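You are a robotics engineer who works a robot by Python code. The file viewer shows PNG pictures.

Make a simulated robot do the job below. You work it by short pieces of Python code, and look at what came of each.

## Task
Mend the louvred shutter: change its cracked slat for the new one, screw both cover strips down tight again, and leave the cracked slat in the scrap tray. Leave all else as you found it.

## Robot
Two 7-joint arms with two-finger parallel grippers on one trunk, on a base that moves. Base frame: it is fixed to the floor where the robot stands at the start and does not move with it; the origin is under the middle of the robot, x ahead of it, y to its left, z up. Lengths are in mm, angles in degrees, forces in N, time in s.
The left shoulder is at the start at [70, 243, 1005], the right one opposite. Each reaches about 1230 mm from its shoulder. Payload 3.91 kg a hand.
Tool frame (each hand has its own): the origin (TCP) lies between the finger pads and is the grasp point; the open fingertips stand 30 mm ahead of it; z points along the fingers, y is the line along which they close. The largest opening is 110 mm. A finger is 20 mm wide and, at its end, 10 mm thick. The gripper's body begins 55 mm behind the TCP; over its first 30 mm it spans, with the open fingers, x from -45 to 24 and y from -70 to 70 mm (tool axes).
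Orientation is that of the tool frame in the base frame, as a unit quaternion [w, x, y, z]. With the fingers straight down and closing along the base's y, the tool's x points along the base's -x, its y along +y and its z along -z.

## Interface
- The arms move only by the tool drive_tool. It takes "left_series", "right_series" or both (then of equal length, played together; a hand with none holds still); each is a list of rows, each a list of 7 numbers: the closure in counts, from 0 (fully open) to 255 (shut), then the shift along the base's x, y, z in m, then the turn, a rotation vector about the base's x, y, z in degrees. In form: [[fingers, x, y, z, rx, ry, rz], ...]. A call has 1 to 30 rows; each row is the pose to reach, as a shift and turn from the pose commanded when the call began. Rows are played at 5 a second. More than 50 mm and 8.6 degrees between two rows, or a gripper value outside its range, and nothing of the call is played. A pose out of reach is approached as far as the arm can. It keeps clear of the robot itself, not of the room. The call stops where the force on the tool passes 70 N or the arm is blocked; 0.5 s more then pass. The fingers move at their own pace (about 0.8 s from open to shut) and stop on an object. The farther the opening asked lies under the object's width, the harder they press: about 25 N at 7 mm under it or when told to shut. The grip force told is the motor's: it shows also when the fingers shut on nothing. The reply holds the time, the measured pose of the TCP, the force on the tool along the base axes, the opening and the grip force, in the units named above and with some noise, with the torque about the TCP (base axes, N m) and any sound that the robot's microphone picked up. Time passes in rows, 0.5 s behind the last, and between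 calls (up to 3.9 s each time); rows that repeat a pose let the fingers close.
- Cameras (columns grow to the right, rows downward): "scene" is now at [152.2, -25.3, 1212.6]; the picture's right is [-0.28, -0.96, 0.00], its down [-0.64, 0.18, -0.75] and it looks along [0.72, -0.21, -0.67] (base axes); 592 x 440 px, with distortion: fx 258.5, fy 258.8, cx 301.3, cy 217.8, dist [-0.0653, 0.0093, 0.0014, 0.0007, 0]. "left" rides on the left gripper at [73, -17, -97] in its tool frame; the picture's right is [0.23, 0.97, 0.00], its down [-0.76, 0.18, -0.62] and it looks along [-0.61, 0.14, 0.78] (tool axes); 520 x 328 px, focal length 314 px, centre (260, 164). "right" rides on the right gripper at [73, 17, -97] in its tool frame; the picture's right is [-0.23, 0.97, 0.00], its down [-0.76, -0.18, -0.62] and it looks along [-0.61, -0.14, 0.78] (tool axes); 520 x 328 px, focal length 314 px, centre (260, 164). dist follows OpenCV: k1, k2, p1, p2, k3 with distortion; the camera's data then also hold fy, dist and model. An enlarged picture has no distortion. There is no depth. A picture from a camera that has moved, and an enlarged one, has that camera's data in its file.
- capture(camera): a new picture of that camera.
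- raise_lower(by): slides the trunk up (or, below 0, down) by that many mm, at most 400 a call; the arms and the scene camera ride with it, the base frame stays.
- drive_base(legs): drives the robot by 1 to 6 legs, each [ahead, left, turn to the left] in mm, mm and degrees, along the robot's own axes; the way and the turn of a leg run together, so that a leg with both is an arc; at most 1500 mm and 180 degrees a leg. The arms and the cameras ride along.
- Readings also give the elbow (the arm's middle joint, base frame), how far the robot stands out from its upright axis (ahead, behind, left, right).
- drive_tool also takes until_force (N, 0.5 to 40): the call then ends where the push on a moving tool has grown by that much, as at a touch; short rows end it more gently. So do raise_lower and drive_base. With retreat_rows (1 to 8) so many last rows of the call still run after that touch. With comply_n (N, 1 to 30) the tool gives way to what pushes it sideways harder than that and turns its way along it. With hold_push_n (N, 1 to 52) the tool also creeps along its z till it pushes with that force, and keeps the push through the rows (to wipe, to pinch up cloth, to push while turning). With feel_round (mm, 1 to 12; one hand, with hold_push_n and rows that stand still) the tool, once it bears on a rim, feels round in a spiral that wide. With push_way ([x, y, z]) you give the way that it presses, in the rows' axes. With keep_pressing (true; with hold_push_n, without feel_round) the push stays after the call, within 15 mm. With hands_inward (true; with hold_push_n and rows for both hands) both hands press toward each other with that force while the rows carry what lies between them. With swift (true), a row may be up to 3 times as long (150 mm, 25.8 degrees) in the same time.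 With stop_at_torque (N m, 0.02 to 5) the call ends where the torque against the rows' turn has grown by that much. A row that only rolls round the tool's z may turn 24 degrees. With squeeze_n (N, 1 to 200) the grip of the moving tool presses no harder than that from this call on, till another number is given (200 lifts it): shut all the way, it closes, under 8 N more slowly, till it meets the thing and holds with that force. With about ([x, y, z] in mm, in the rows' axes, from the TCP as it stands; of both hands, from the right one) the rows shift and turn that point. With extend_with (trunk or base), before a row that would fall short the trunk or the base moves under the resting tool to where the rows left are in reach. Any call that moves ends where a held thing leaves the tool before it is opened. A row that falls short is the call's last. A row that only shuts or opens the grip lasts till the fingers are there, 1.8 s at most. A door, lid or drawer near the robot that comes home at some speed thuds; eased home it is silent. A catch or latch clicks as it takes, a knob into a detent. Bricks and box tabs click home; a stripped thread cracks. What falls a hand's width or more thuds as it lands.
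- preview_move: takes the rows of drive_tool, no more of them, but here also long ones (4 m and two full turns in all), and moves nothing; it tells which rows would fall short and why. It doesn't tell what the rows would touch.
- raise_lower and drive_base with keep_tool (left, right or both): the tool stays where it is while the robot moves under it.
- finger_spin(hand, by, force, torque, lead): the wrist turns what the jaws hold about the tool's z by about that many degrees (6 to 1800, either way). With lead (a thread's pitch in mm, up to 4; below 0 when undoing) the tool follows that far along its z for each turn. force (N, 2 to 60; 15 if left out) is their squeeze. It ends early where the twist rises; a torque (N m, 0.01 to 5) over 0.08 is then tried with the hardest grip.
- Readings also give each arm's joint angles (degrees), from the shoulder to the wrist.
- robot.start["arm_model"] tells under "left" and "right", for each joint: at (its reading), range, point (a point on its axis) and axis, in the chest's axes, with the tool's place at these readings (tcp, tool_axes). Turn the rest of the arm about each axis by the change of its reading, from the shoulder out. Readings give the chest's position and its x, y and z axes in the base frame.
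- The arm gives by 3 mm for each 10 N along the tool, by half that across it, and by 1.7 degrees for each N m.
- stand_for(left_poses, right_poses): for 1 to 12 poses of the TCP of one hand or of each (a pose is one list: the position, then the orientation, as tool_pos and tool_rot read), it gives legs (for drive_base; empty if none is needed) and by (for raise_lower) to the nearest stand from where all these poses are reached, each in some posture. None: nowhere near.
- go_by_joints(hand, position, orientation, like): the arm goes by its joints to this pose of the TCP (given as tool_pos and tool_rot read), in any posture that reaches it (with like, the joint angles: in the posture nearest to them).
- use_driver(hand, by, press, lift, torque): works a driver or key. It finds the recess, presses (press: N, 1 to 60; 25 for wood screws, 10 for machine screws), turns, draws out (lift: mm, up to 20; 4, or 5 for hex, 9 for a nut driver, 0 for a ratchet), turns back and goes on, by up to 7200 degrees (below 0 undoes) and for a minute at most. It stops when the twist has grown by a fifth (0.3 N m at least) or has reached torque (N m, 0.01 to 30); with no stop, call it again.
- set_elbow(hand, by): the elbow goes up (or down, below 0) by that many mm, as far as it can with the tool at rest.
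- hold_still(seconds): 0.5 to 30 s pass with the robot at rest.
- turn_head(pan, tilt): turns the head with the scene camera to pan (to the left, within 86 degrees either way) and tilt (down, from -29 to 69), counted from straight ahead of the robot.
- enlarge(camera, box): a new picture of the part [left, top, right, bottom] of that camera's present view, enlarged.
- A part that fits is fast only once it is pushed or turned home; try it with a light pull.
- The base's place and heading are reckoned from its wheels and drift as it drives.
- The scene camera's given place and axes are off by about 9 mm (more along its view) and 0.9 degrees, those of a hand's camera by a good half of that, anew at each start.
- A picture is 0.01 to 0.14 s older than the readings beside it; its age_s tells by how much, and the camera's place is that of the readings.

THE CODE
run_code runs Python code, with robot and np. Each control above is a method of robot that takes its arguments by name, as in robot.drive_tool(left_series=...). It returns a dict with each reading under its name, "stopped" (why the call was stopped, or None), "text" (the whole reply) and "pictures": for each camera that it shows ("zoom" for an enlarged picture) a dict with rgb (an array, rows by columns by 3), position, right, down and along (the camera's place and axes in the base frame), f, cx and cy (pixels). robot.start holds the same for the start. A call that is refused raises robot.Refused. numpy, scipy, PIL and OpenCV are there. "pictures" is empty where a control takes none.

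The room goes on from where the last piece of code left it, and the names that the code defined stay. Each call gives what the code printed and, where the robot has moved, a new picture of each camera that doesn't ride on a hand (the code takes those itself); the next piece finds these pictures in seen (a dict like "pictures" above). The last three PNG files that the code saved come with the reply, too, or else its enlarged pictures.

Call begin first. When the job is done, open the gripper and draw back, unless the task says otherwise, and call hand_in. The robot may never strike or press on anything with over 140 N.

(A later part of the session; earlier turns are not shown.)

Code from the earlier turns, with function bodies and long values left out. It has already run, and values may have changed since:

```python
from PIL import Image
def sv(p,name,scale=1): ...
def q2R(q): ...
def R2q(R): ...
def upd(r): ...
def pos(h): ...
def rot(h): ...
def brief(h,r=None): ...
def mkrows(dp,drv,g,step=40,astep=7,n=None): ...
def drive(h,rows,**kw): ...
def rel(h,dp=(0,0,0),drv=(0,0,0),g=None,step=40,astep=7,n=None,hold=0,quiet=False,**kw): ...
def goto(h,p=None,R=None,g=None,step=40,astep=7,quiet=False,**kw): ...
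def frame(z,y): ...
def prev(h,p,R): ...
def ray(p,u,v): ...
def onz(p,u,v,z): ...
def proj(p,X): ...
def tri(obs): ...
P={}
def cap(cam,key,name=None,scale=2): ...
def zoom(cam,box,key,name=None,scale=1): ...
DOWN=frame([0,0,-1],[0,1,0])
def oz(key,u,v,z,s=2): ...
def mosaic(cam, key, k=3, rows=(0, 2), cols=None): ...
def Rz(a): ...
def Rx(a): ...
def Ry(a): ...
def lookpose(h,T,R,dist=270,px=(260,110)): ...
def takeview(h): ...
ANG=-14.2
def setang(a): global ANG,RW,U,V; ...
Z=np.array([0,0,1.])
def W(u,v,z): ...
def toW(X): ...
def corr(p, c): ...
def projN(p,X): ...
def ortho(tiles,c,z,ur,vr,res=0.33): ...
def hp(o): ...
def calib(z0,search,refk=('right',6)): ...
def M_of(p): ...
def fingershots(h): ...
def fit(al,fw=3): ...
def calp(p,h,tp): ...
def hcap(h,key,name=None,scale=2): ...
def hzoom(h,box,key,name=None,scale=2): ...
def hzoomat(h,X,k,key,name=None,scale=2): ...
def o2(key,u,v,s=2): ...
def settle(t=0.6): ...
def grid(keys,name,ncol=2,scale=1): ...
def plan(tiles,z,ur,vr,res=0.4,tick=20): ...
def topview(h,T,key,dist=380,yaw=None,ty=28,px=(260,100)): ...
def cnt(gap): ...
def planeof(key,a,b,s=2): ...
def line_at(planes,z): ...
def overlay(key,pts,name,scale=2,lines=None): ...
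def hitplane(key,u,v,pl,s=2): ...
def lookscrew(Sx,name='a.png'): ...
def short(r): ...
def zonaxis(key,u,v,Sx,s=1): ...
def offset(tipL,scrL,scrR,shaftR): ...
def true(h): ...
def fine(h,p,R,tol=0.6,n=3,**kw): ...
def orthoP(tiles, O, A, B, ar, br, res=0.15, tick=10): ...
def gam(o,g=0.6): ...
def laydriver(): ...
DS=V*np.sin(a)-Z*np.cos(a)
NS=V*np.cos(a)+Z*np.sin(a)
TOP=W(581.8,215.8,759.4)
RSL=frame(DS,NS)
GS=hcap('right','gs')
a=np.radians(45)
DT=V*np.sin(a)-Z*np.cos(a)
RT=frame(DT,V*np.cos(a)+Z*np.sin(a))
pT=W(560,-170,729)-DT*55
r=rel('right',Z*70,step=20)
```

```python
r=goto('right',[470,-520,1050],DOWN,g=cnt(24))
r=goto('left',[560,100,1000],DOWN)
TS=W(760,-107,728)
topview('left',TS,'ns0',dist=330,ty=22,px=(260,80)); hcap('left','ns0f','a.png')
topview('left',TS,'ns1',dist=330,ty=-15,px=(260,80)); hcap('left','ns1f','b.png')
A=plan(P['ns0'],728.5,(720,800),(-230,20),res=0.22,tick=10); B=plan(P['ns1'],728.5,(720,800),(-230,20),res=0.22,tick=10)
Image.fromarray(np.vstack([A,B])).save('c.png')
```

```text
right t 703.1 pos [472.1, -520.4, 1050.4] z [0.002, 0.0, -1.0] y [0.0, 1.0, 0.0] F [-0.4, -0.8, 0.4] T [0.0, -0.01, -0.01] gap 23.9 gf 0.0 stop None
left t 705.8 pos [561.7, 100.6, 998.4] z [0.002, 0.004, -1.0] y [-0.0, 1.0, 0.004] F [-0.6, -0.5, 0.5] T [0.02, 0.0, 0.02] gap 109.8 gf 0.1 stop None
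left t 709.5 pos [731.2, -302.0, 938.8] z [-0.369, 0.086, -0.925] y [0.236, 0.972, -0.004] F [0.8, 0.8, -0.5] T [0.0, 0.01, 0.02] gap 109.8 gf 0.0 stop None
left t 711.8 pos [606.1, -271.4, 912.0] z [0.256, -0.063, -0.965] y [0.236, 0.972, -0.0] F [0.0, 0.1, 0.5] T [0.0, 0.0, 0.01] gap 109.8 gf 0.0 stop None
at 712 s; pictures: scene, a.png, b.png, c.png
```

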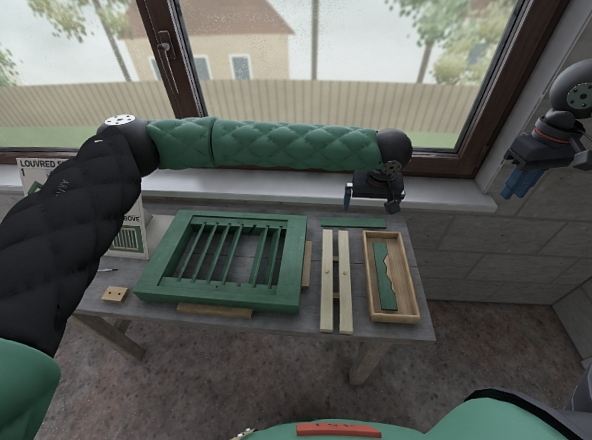

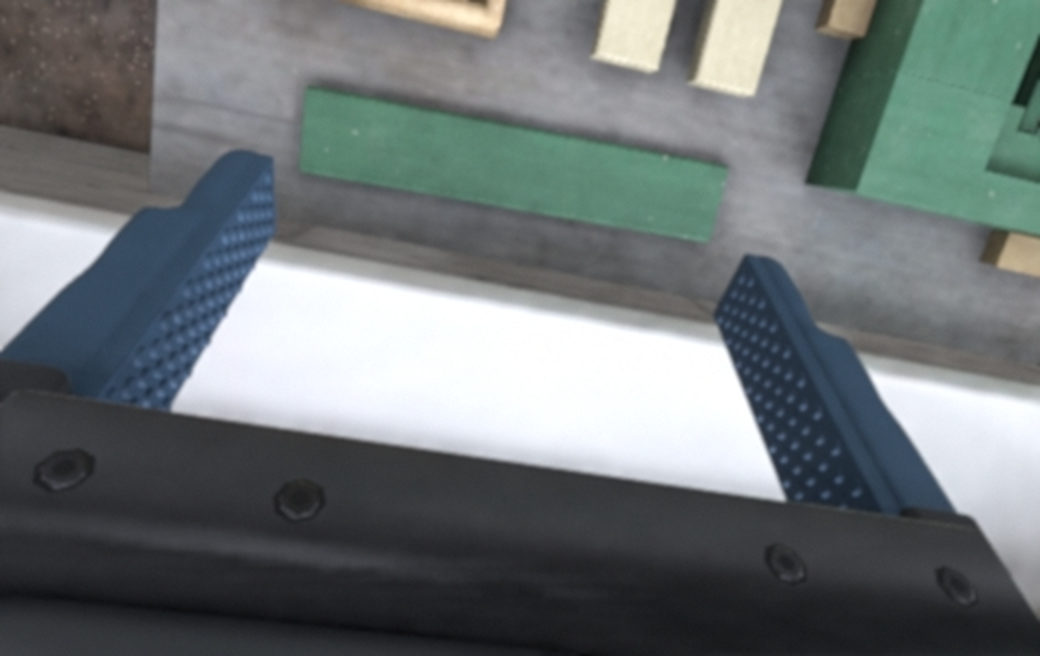

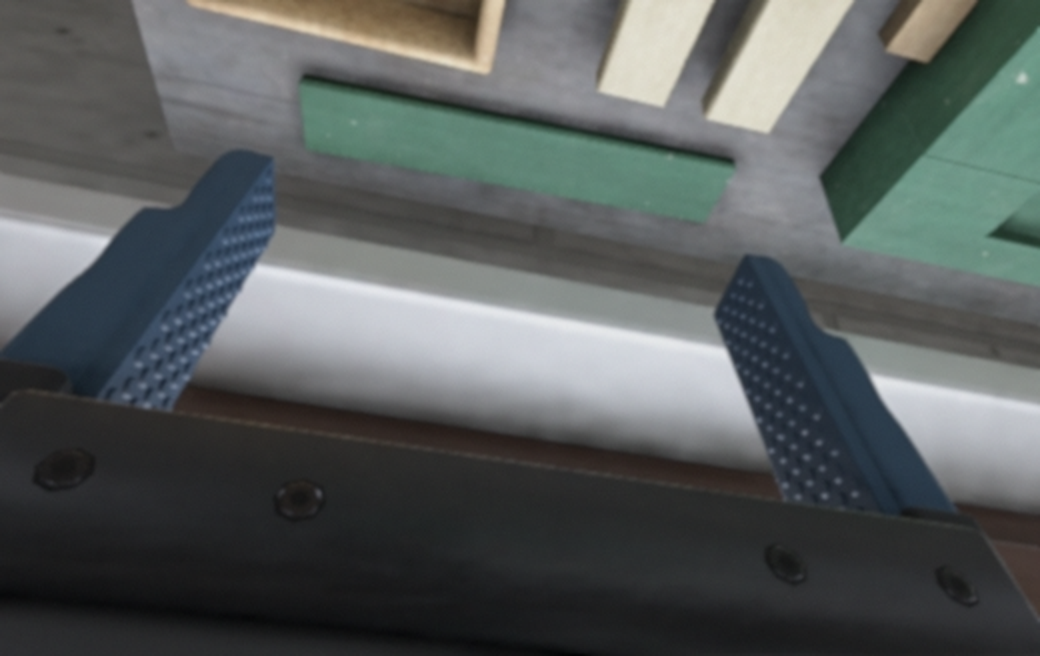

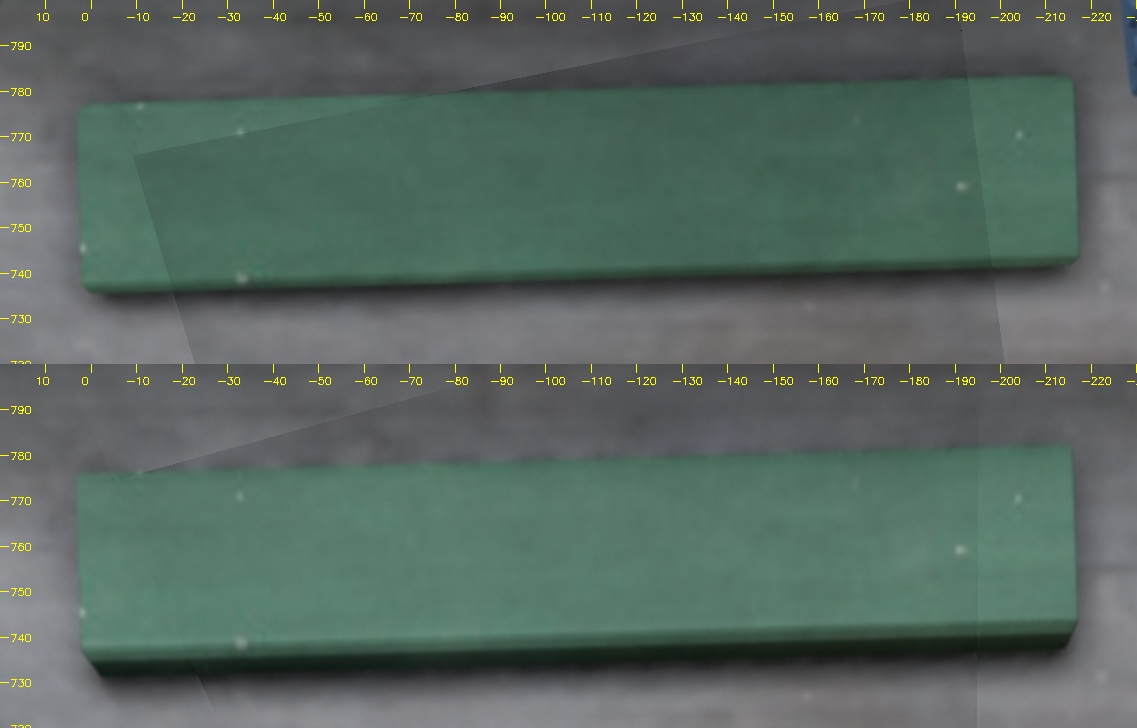

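```python
def lineUZ(pls,v):
    A=np.array([[p[0]@U,p[0][2]] for p in pls]); b=np.array([p[1]-(p[0]@V)*v for p in pls]); return np.linalg.solve(A,b)
pt=[planeof('ns0f',(300,266),(1000,392)),planeof('ns1f',(300,271),(1000,397))]
pb=[planeof('ns0f',(300,249),(1000,380)),planeof('ns1f',(300,229),(1000,366))]
print('sill top edge',lineUZ(pt,-140),lineUZ(pt,0),'bottom',lineUZ(pb,-140))
print('frame foot',lineUZ([planeof('ns1f',(200,386),(750,470)),planeof('r1',(100,418),(700,417))],-100))
```

```text
sill top edge [819.2  779.87] [818.58 780.27] bottom [817.65 753.13]
frame foot [968.99 777.52]
at 712 s; pictures: none, as the robot has not moved
```

```python
RN=Rz(ANG-90+1.65)*DOWN
pN=W(761.2,-142.1,0)
prev('left',pN+Z*752,RN)
r=goto('left',W(700,-142,900),RN,g=cnt(53)); print(r['left_joint angles'],r['left_elbow'])
r=goto('left',pN+Z*850,RN,step=20)
r=goto('left',pN+Z*775,RN,step=12,until_force=4)
fine('left',pN+Z*768,RN)
hcap('left','t')
xs=RN.apply([1,0,0]); ys=RN.apply([0,1,0])
overlay('t',[pN+Z*728.5],'a.png',lines=[(pN+Z*728+ys*s*20-xs*75,pN+Z*728+ys*s*20+xs*100) for s in (-1,1)])
zoom('scene',[290,150,440,270],'t3','b.png',1.5)
```

```text
every row is in reach
left t 715.6 pos [646.2, -303.8, 901.3] z [0.0, 0.0, -1.0] y [0.979, -0.205, 0.0] F [-0.3, 0.0, -0.7] T [0.0, 0.0, 0.02] gap 52.9 gf 0.0 stop None
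[88.1, -0.7, -95.2, 90.2, 87.6, -84.6, -10.8] [609.5, 201.1, 1145.1]
left t 717.0 pos [705.0, -319.1, 849.8] z [0.006, 0.002, -1.0] y [0.976, -0.216, 0.005] F [-1.0, 0.1, -0.2] T [0.01, -0.03, 0.03] gap 52.9 gf 0.0 stop None
left t 721.0 pos [707.3, -317.6, 776.1] z [-0.002, -0.004, -1.0] y [0.977, -0.211, -0.001] F [0.1, 0.1, 0.3] T [-0.04, -0.01, -0.01] gap 52.9 gf 0.0 stop None
fine err [-0.02 -0.24 -0.03] [-0.11 -0.03  0.14] F [-0.3, 0.4, 0.0]
at 725 s; pictures: scene, a.png, b.png
```

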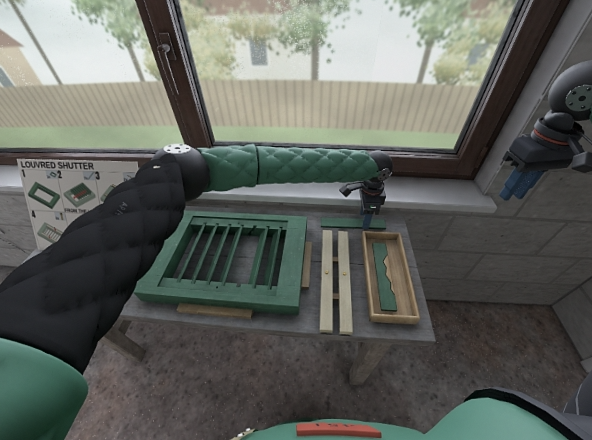

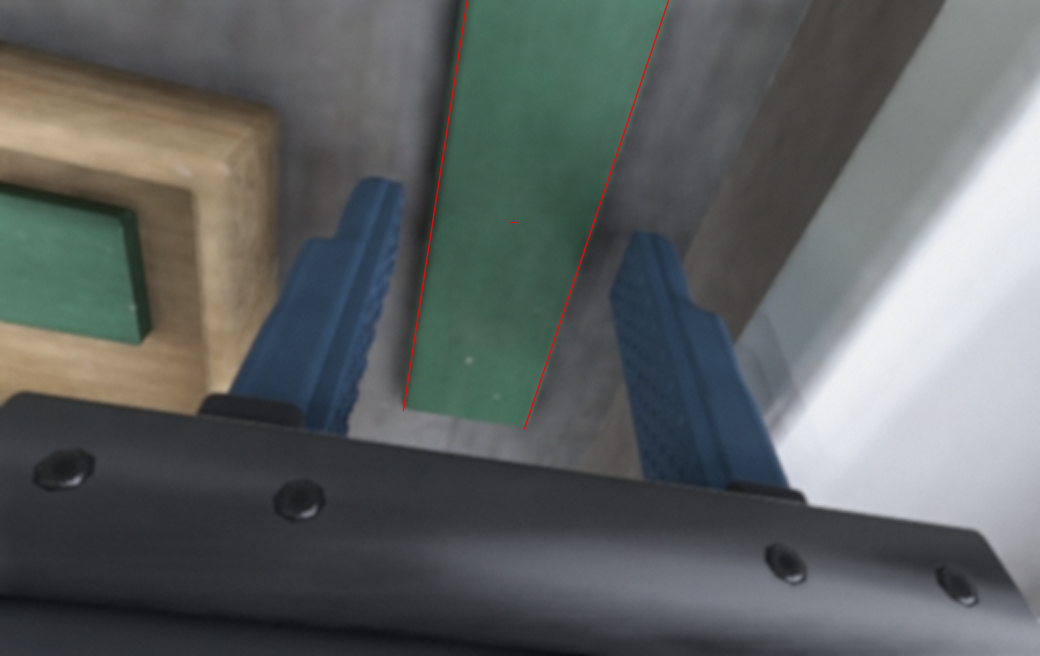

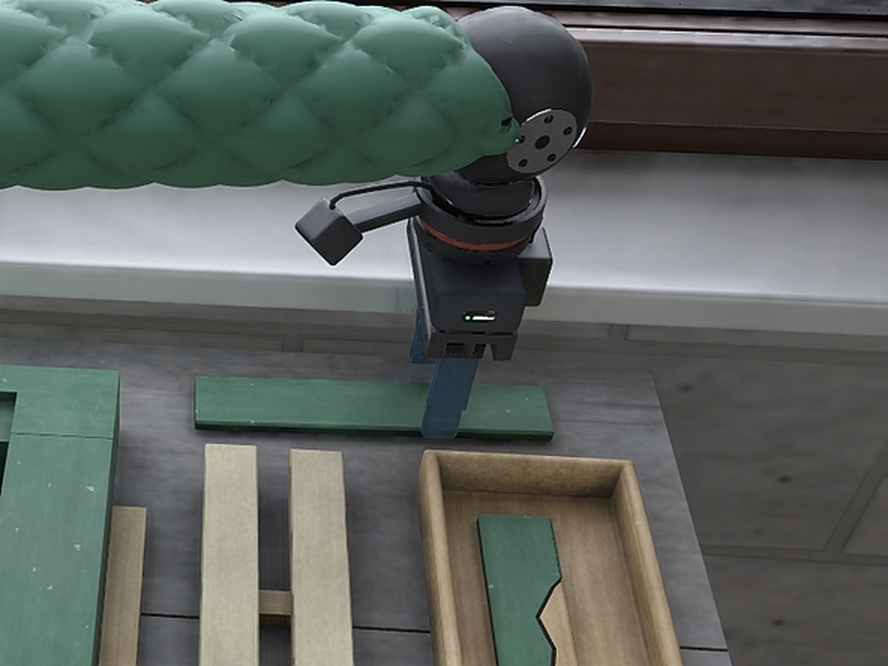

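```python
r=rel('left',-Z*11,n=5,until_force=4)
r=rel('left',-Z*11,n=11,until_force=4); print(toW(true('left')))
assert r['stopped']
r=rel('left',Z*0.7,n=1,hold=1)
r=rel('left',g=255,n=1,hold=4)
settle(); GNS=hcap('left','gns'); print(toW(GNS['toolp']),(GNS['toolR']*RN.inv()).as_rotvec(degrees=True))
r=rel('left',Z*12,n=4,until_force=6); r=rel('left',Z*60,step=12)
hcap('left','t1'); grid(['gns','t1'],'a.png'); zoom('scene',[290,150,440,270],'t3','b.png',1.5)
```

```text
left t 725.9 pos [706.4, -318.6, 756.3] z [-0.003, 0.0, -1.0] y [0.977, -0.211, -0.003] F [-0.3, -0.7, 0.5] T [0.03, -0.01, 0.03] gap 52.9 gf 0.0 stop None
left t 728.3 pos [705.1, -318.0, 750.4] z [-0.002, -0.001, -1.0] y [0.977, -0.211, -0.001] F [-0.4, -0.3, -0.5] T [0.01, -0.01, -0.02] gap 52.9 gf 0.0 stop stopped in row 9 (left hand): the force on the tool changed by as much as was asked; the commanded pose now lies on the row's line, as far along as the tool got
[ 760.42 -141.15  751.04]
left t 728.7 pos [705.4, -319.4, 751.1] z [-0.003, 0.0, -1.0] y [0.977, -0.211, -0.003] F [-0.1, 0.3, 0.0] T [-0.02, 0.02, 0.0] gap 52.9 gf 0.1 stop None
left t 730.5 pos [706.0, -318.6, 752.0] z [-0.0, -0.003, -1.0] y [0.977, -0.211, 0.0] F [-0.3, -0.2, -0.1] T [0.02, 0.02, 0.0] gap 41.1 gf 24.8 stop None
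[ 761.05 -142.42  751.98] [-0.12 -0.11 -0.09]
left t 732.3 pos [705.1, -318.7, 762.9] z [-0.0, -0.003, -1.0] y [0.977, -0.211, 0.0] F [-0.7, -0.2, 0.3] T [0.01, 0.0, -0.03] gap 41.1 gf 24.8 stop None
left t 733.8 pos [704.4, -318.6, 822.3] z [-0.0, -0.003, -1.0] y [0.977, -0.211, 0.0] F [-0.2, -0.4, -0.6] T [-0.01, -0.01, 0.03] gap 41.1 gf 24.7 stop None
at 734 s; pictures: scene, a.png, b.png
```

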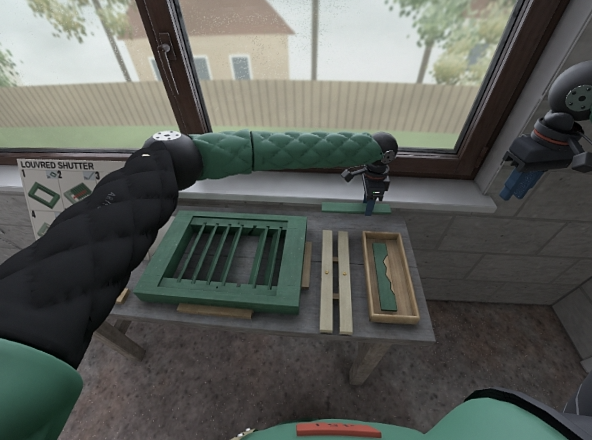

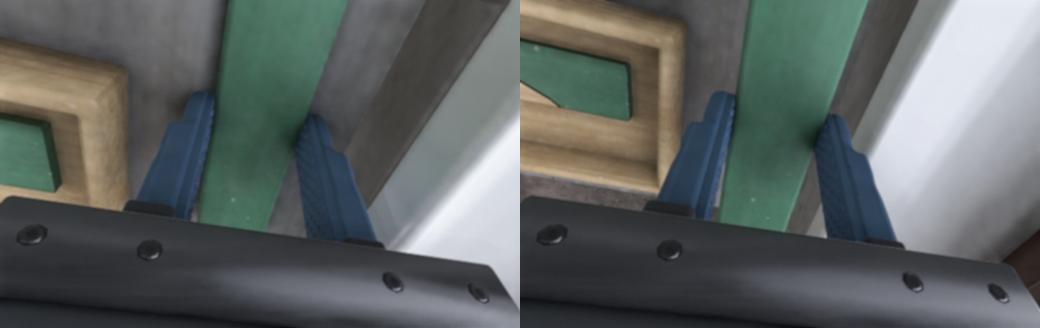

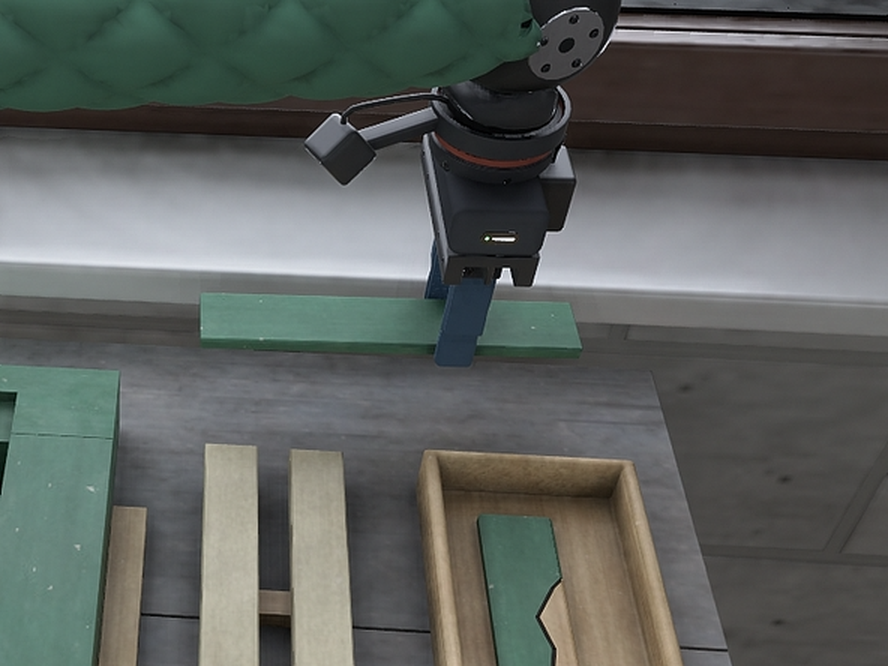

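```python
r=goto('left',W(640,-60,900),RN,step=20)
r=goto('left',W(625,120,920),Rz(ANG)*DOWN,step=20,astep=5)
RL=frame(-NS,np.cross(-NS,-U)); print(RL.as_matrix()[:,0],-U)
SL_in_L=np.array([35.3,0,27.5])
Pc=W(590,150,880)
pL=Pc-RL.apply(SL_in_L); prev('left',pL,RL)
r=goto('left',pL,RL,step=20,astep=5); print(r['left_joint angles'],r['left_elbow'])
r=goto('right',Pc-DS*(21+120),RSL,g=cnt(24)); print(r['right_joint angles'])
r=goto('right',Pc-DS*(21+60),RSL,step=15,until_force=4)
settle(); pl_=hcap('left','hl'); pr_=hcap('right','hr')
def slatlines(c,R,half=(109.6,21,4)):
    # R columns: length, width, thickness
    import itertools
    C={s:c+R@(np.array(s)*half) for s in itertools.product((-1,1),repeat=3)}
    L=[]
    for s in C:
        for k in range(3):
            if s[k]==-1:
                t=list(s); t[k]=1; a,b=C[s],C[tuple(t)]
                n=8 if k==0 else 1
                L+=[(a+(b-a)*i/n,a+(b-a)*(i+1)/n) for i in range(n)]
    return L
cS=pl_['toolp']+pl_['toolR'].apply(SL_in_L); RSm=pl_['toolR'].as_matrix()
print(toW(cS), pr_['toolR'].inv().apply(cS-pr_['toolp']), (pr_['toolR'].inv().as_matrix()@RSm).round(3).tolist())
overlay('hr',[cS],'a.png',lines=slatlines(cS,RSm)); overlay('hl',[cS],'b.png',lines=slatlines(cS,RSm))
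```

```text
left t 736.1 pos [608.5, -210.9, 901.5] z [-0.006, 0.001, -1.0] y [0.977, -0.211, -0.006] F [0.1, 0.1, -0.1] T [-0.02, 0.03, 0.04] gap 41.1 gf 25.1 stop None
left t 740.2 pos [635.0, -33.0, 919.4] z [0.0, 0.004, -1.0] y [0.236, 0.972, 0.004] F [0.1, 0.1, -0.2] T [0.01, 0.02, 0.02] gap 41.1 gf 24.9 stop None
[-0.97  0.24 -0.  ] [-0.97  0.24 -0.  ]
every row is in reach
left t 743.6 pos [649.1, 21.3, 895.9] z [-0.191, -0.794, -0.577] y [0.14, 0.56, -0.817] F [0.4, -0.2, -0.3] T [0.01, -0.04, -0.04] gap 41.1 gf 24.6 stop None
[63.2, 46.2, -74.5, 113.7, 111.5, -53.0, 37.6] [431.3, 606.4, 991.0]
right t 746.5 pos [590.0, -73.4, 995.5] z [0.132, 0.555, -0.821] y [0.202, 0.796, 0.57] F [-0.7, -1.2, -0.5] T [0.02, 0.0, 0.0] gap 23.9 gf 0.2 stop None
[67.0, 51.3, -65.1, 132.5, -97.1, 69.4, -88.8]
right t 749.4 pos [597.3, -39.2, 946.8] z [0.138, 0.554, -0.821] y [0.196, 0.797, 0.571] F [-0.1, 1.8, 0.0] T [0.0, -0.01, -0.04] gap 23.9 gf 0.0 stop None
[590.01 152.42 878.89] [ 1.17  2.11 84.05] [[1.0, -0.001, -0.003], [-0.003, 0.005, -1.0], [0.001, 1.0, 0.005]]
at 750 s; pictures: scene, a.png, b.png
```

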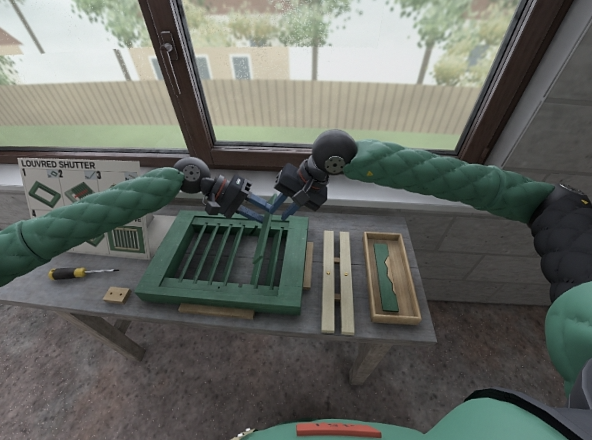

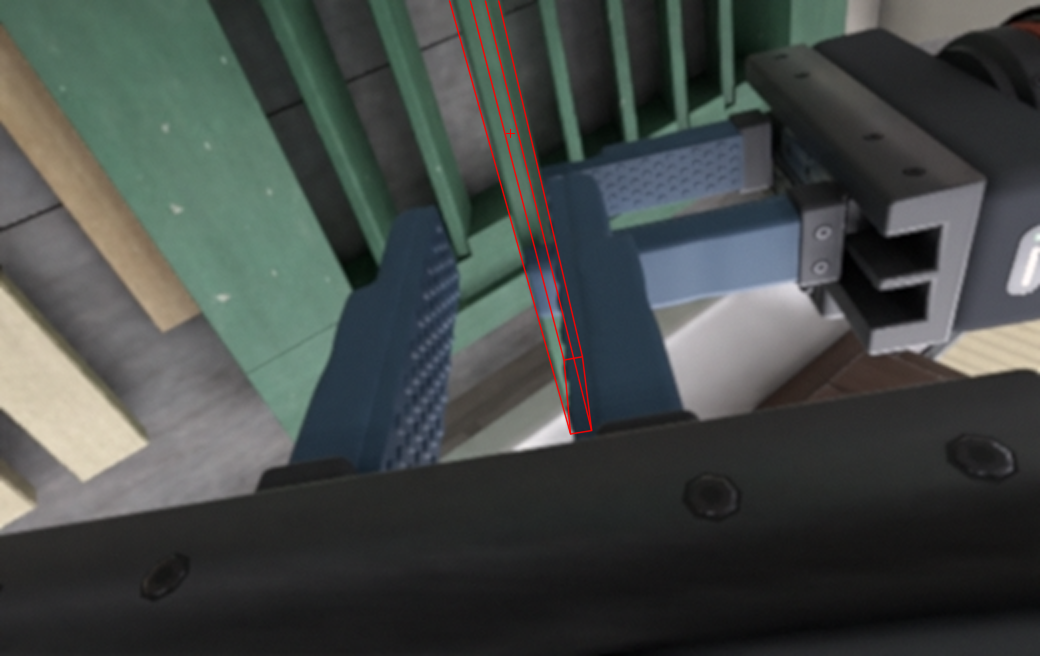

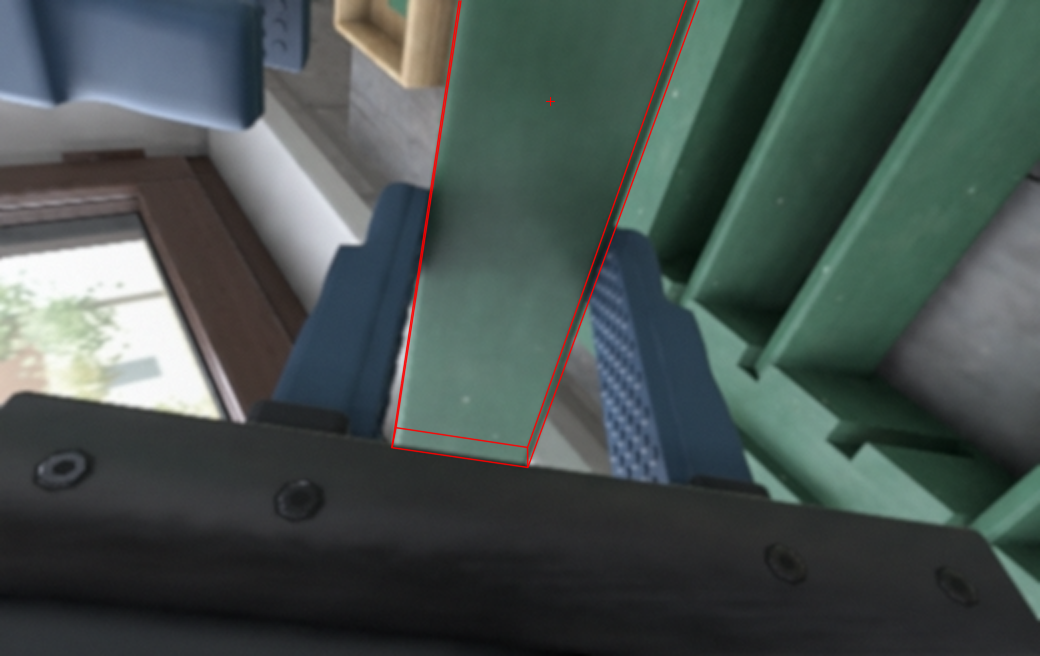

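```python
def slat_in_right():
    settle(0.5); a=hcap('left','hl'); b=hcap('right','hr')
    c=a['toolp']+a['toolR'].apply(SL_in_L); e=b['toolR'].inv().apply(c-b['toolp']); print(e); return e,b['toolR']
r=rel('right',pr_['toolR'].apply([1.2,2.1,48]),step=6,until_force=4)
e,Rr=slat_in_right()
if np.linalg.norm(e-[0,0,36])>0.7:
    r=rel('right',Rr.apply(e-[0,0,36]),n=1,hold=1); e,Rr=slat_in_right()
r=rel('right',g=cnt(14),n=1,hold=2)
r=rel('right',g=255,n=1,hold=4); brief('left')
e,Rr=slat_in_right()
assert 6<r['right_finger_gap']<9
r=rel('left',g=cnt(56),n=1,hold=3); brief('right')
r=rel('left',NS*70,step=12)
settle(); hcap('left','t0','a.png'); hcap('right','t1'); grid(['gs','t1','hl','hr'],'b.png')
```

```text
right t 752.4 pos [605.1, -10.5, 909.3] z [0.138, 0.554, -0.821] y [0.196, 0.797, 0.571] F [-1.0, 0.2, -0.6] T [0.03, 0.0, -0.02] gap 23.9 gf 0.0 stop None
[ 0.04 -1.74 36.4 ]
right t 753.6 pos [604.5, -12.6, 906.9] z [0.138, 0.554, -0.821] y [0.196, 0.797, 0.571] F [0.2, 0.5, -0.3] T [0.03, -0.01, 0.01] gap 23.9 gf 0.2 stop None
[-0.23  1.57 35.86]
right t 755.0 pos [604.5, -12.1, 907.2] z [0.143, 0.559, -0.817] y [0.194, 0.793, 0.577] F [0.4, -1.2, 0.2] T [-0.01, -0.01, 0.04] gap 14.0 gf 0.1 stop None
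right t 756.6 pos [603.3, -12.0, 907.0] z [0.141, 0.561, -0.816] y [0.187, 0.794, 0.579] F [0.3, 1.7, 1.5] T [0.09, -0.12, 0.09] gap 7.0 gf 24.9 stop None
left t 756.6 pos [648.6, 21.0, 894.0] z [-0.194, -0.794, -0.576] y [0.137, 0.56, -0.817] F [-1.0, -1.7, -1.1] T [-0.01, 0.04, -0.03] gap 41.1 gf 25.0 stop None
[-0.6   0.1  34.79]
left t 759.1 pos [648.5, 20.8, 894.1] z [-0.197, -0.794, -0.576] y [0.137, 0.559, -0.818] F [0.5, 0.7, 0.4] T [0.02, 0.04, 0.0] gap 56.1 gf 0.1 stop None
right t 759.1 pos [603.3, -12.3, 906.7] z [0.142, 0.559, -0.817] y [0.192, 0.794, 0.577] F [-0.4, -0.1, 0.1] T [-0.04, 0.04, 0.01] gap 7.0 gf 25.5 stop None
left t 760.7 pos [662.5, 76.9, 934.3] z [-0.197, -0.794, -0.576] y [0.137, 0.559, -0.818] F [-1.6, 0.6, -0.5] T [-0.03, 0.0, -0.05] gap 56.1 gf 0.1 stop None
at 761 s; pictures: scene, a.png, b.png
```

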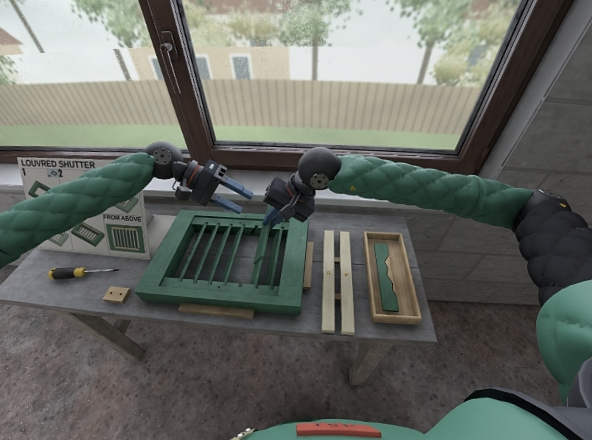

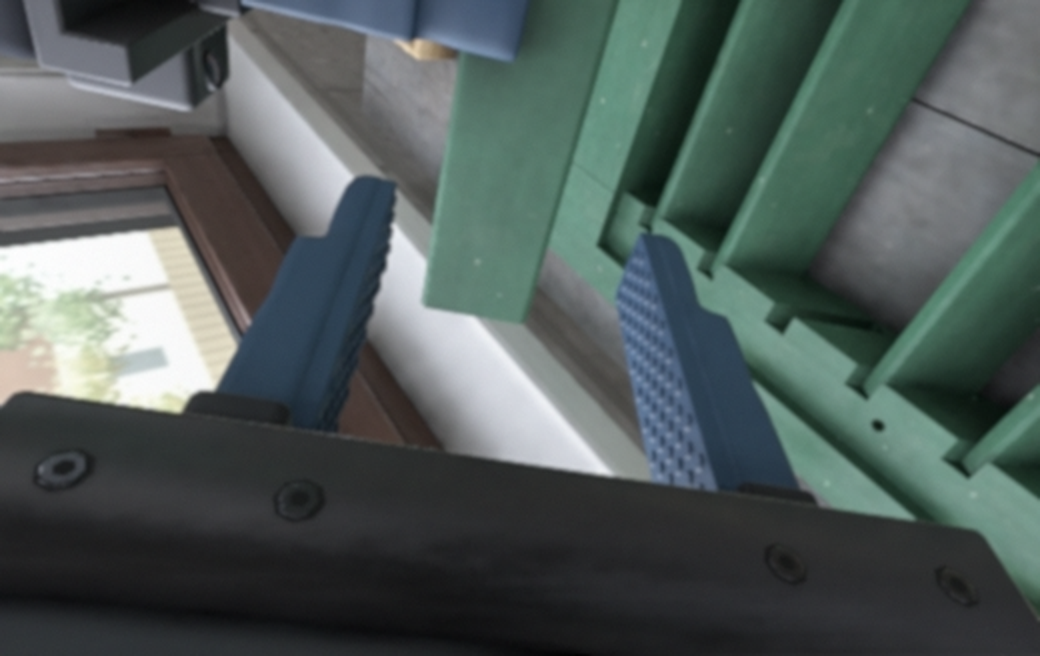

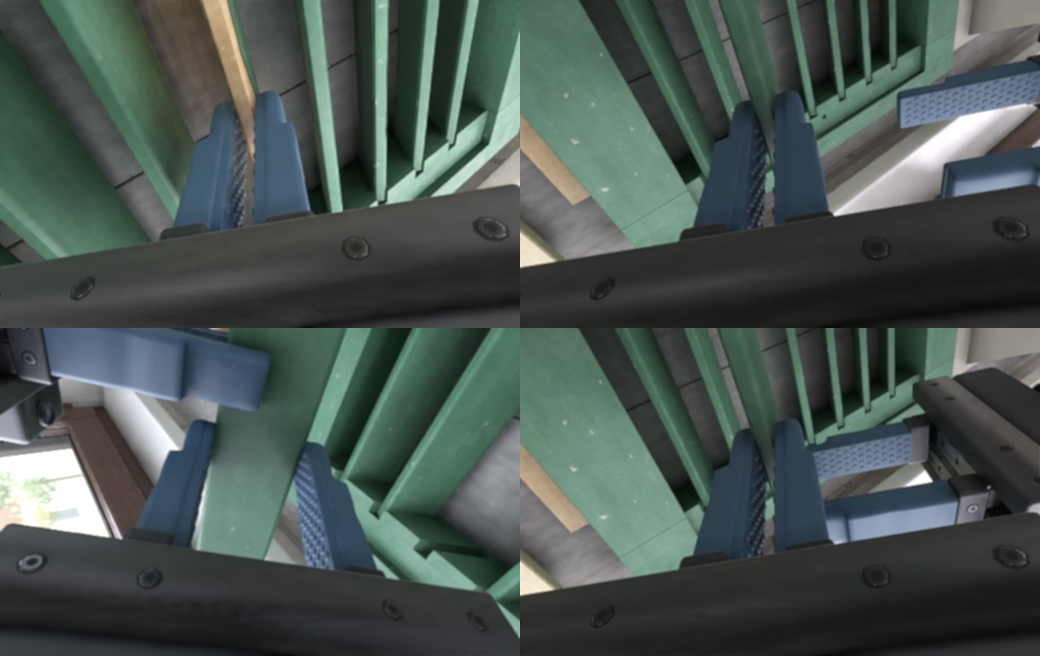

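```python
SL_in_R=np.array([-0.5,0,35.5])
SEAT=TOP+DS*21
RO3=Rz(ANG-90)*Ry(-22)*DOWN
pO3=lookpose('left',TOP+Z*8,RO3,300,(260,85)); print(toW(pO3))
r=rel('left',NS*60,g=0)
r=goto('left',pO3,RO3,step=25,astep=6); print(r['left_joint angles'])
pre=SEAT-DS*56-RSL.apply(SL_in_R)
r=goto('right',pre-DS*25,RSL,step=15)
r=goto('right',pre,RSL,step=6,until_force=3)
fine('right',pre,RSL)
def endviews(name='a.png',k=6):
    hzoomat('left',W(478,212,768),k,'en'); hzoomat('left',W(686,212,768),k,'ef')
    grid(['en','ef'],name,ncol=1,scale=2)
endviews(); hcap('left','t','b.png')
```

```text
[570.66 326.19 912.74]
left t 762.3 pos [673.8, 124.5, 970.1] z [-0.195, -0.796, -0.573] y [0.133, 0.557, -0.82] F [-0.1, -0.5, -1.0] T [-0.01, 0.01, -0.01] gap 110.3 gf 0.1 stop None
left t 765.9 pos [631.4, 181.2, 911.4] z [-0.09, -0.365, -0.927] y [0.971, -0.239, -0.001] F [-0.5, 0.5, -0.1] T [-0.01, 0.02, 0.01] gap 110.3 gf 0.0 stop None
[67.6, 56.5, -71.5, 121.5, 93.6, -79.2, -42.1]
right t 768.2 pos [603.1, 17.8, 837.4] z [0.139, 0.557, -0.818] y [0.191, 0.796, 0.575] F [-0.3, -0.2, -0.1] T [-0.02, 0.0, 0.0] gap 7.0 gf 24.4 stop None
right t 769.7 pos [607.6, 31.8, 817.1] z [0.129, 0.557, -0.82] y [0.199, 0.796, 0.572] F [-0.6, 0.2, -0.4] T [-0.01, -0.01, -0.01] gap 7.0 gf 24.9 stop None
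fine err [-0.71 -0.95 -0.86] [-0.16  0.19 -0.1 ] F [-1.2, -0.8, 0.2]
at 773 s; pictures: scene, a.png, b.png
```

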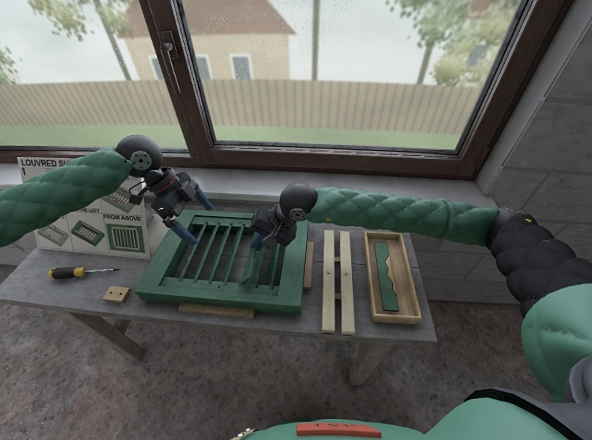

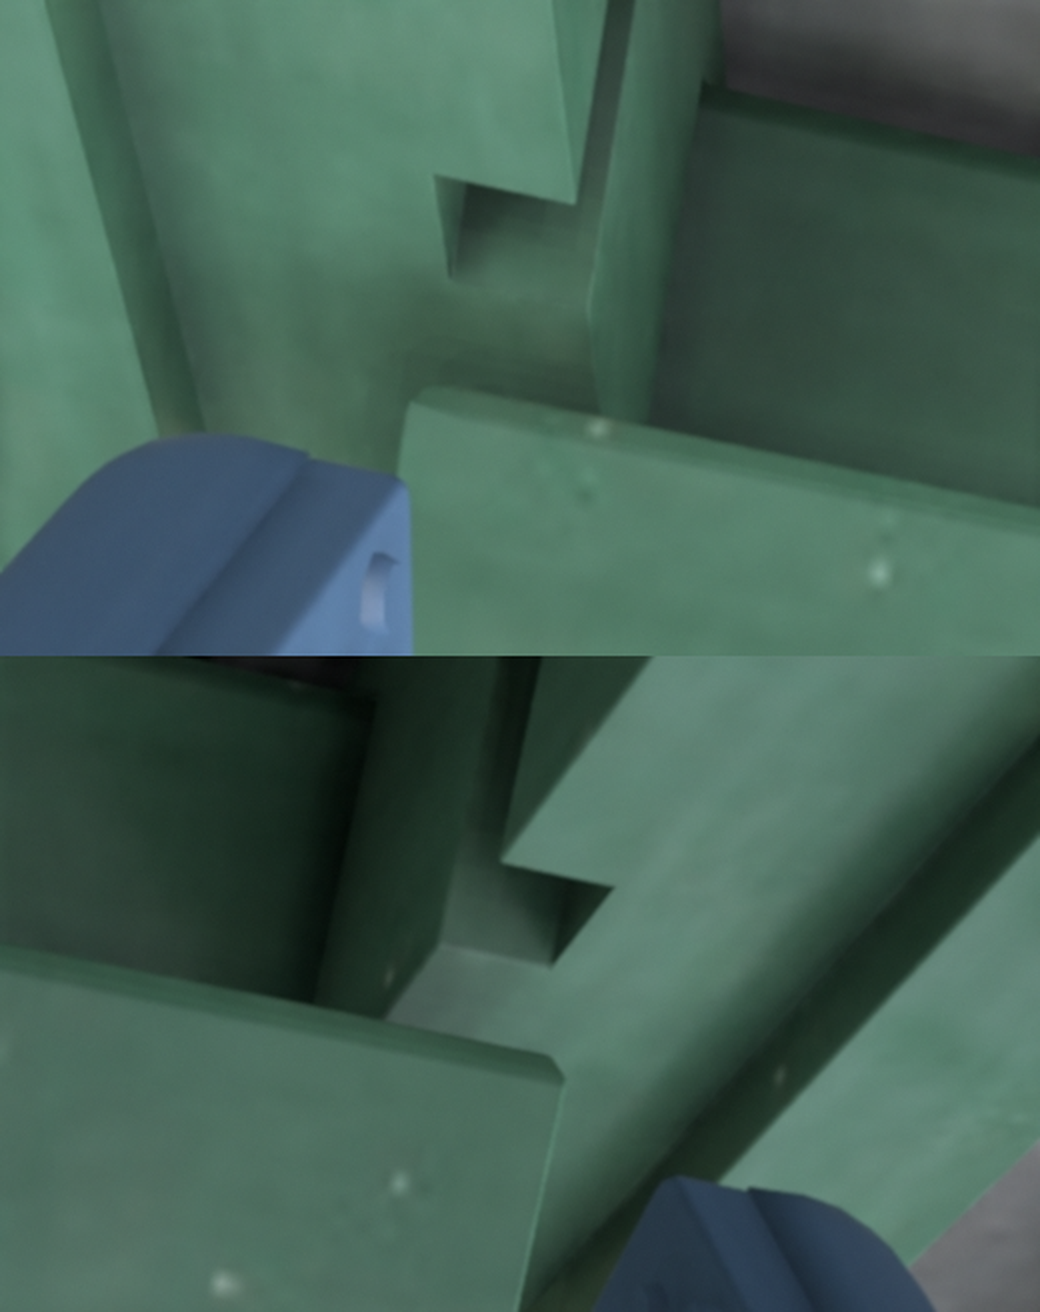

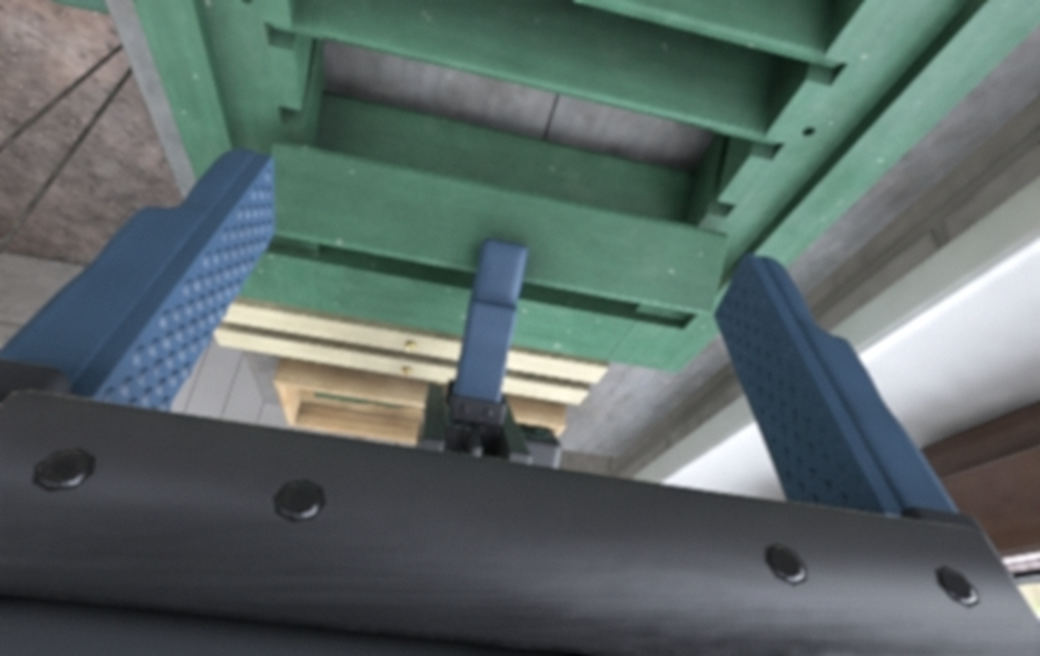

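```python
def SC(X): d=np.array(X)-TOP; return np.array([d@U,d@NS,d@DS])
G={k:oz(key,u,v,762.3) for k,(key,u,v) in dict(nu=('en',436,176),nl=('en',452,278),fu=('ef',613,230),fl=('ef',553,310),ni=('en',576,204),fi=('ef',502,206)).items()}
for k in G: print(k,toW(G[k]),SC(G[k]))
for off in (3,4,5):
    pln=(NS,NS@TOP+off)
    a=hitplane('en',411,404,pln); b=hitplane('ef',565,424,pln); print(off,SC(a),SC(b),np.linalg.norm(a-b))
pr=hcap('right','hr'); print(SC(pr['toolp']+pr['toolR'].apply(SL_in_R)),(pr['toolR']*RSL.inv()).as_rotvec(degrees=True)@np.c_[U,NS,DS])
```

```text
nu [471.14 219.41 762.3 ] [-110.66    4.62   -0.3 ]
nl [471.1  209.26 762.3 ] [-110.7    -3.69   -6.13]
fu [691.05 219.64 762.3 ] [109.25   4.81  -0.17]
fl [691.29 209.04 762.3 ] [109.49  -3.87  -6.25]
ni [481.37 219.65 762.3 ] [-100.43    4.81   -0.17]
fi [681.2  219.64 762.3 ] [99.4   4.81 -0.18]
3 [-110.44    3.    -16.9 ] [109.6    3.   -16.23] 220.0343129655229
4 [-110.16    4.    -17.01] [109.14   4.   -16.35] 219.30276096779235
5 [-109.88    5.    -17.13] [108.69   5.   -16.47] 218.57120897006178
[  0.74   1.4  -35.16] [ 0.2  -0.06 -0.17]
at 773 s; pictures: none, as the robot has not moved
```

```python
r=rel('right',DS*20+NS*0.3-U*0.1,n=16,until_force=4); print(r['text'][-120:])
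endviews(); print(SC(true('right')+RSL.apply(SL_in_R)))
```

```text
right t 776.9 pos [608.6, 43.0, 803.8] z [0.142, 0.557, -0.818] y [0.193, 0.795, 0.575] F [0.6, 0.1, 0.8] T [-0.08, -0.02, -0.02] gap 7.0 gf 24.7 stop stopped in row 15 (right hand): the force on the tool changed by as much as was asked; the commanded pose now lies on the row's line, as far along as the tool got
on the tool changed by as much as was asked; the commanded pose now lies on the row's line, as far along as the tool got
[ -0.09   1.06 -19.38]
at 777 s; pictures: scene, a.png
```

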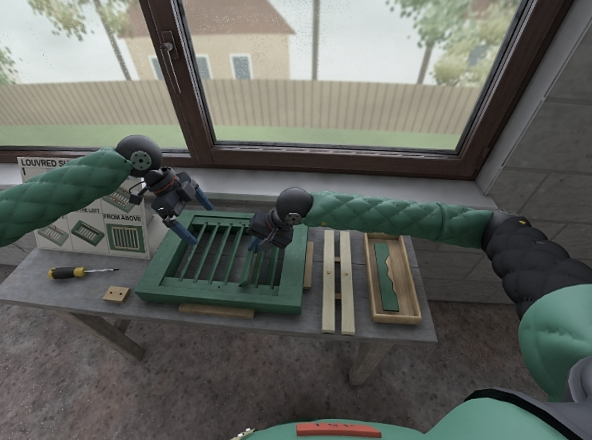

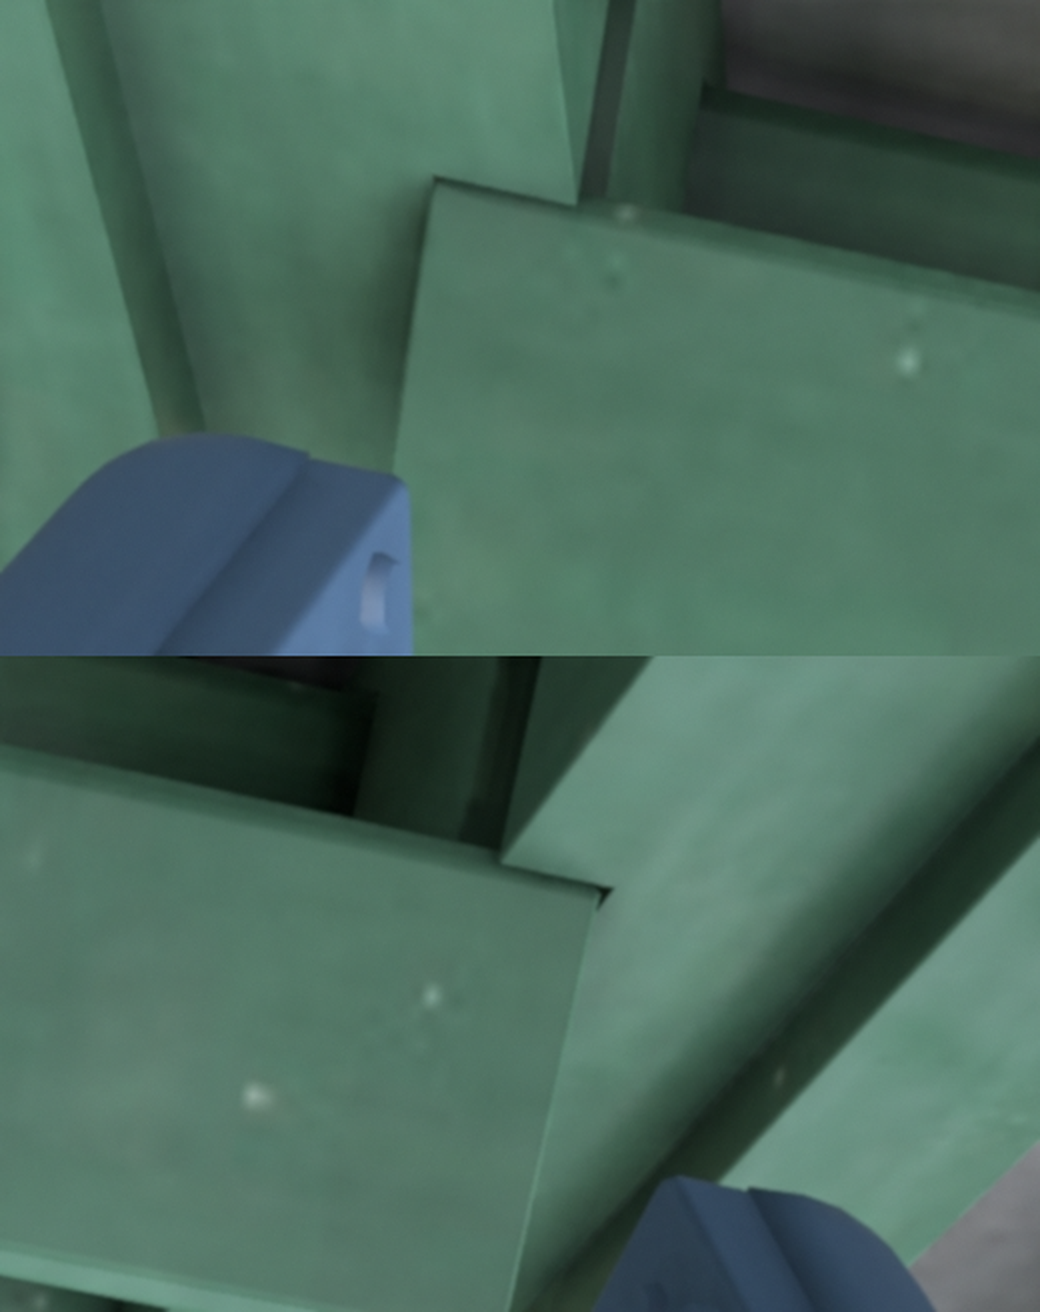

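```python
r=rel('right',-NS*0.7+U*0.3,n=1,hold=1)
r=rel('right',DS*12,n=10,until_force=7)
endviews(k=4); print(SC(true('right')+RSL.apply(SL_in_R)))
```

```text
right t 777.3 pos [608.6, 43.0, 803.8] z [0.142, 0.557, -0.818] y [0.193, 0.795, 0.575] F [-0.5, -1.0, 0.1] T [-0.03, -0.03, -0.03] gap 7.0 gf 25.0 stop None
right t 779.8 pos [610.0, 48.9, 793.5] z [0.138, 0.558, -0.819] y [0.192, 0.796, 0.574] F [0.8, -1.9, 0.8] T [-0.05, 0.02, -0.06] gap 7.0 gf 24.9 stop None
[ 0.    0.35 -6.79]
at 780 s; pictures: scene, a.png
```

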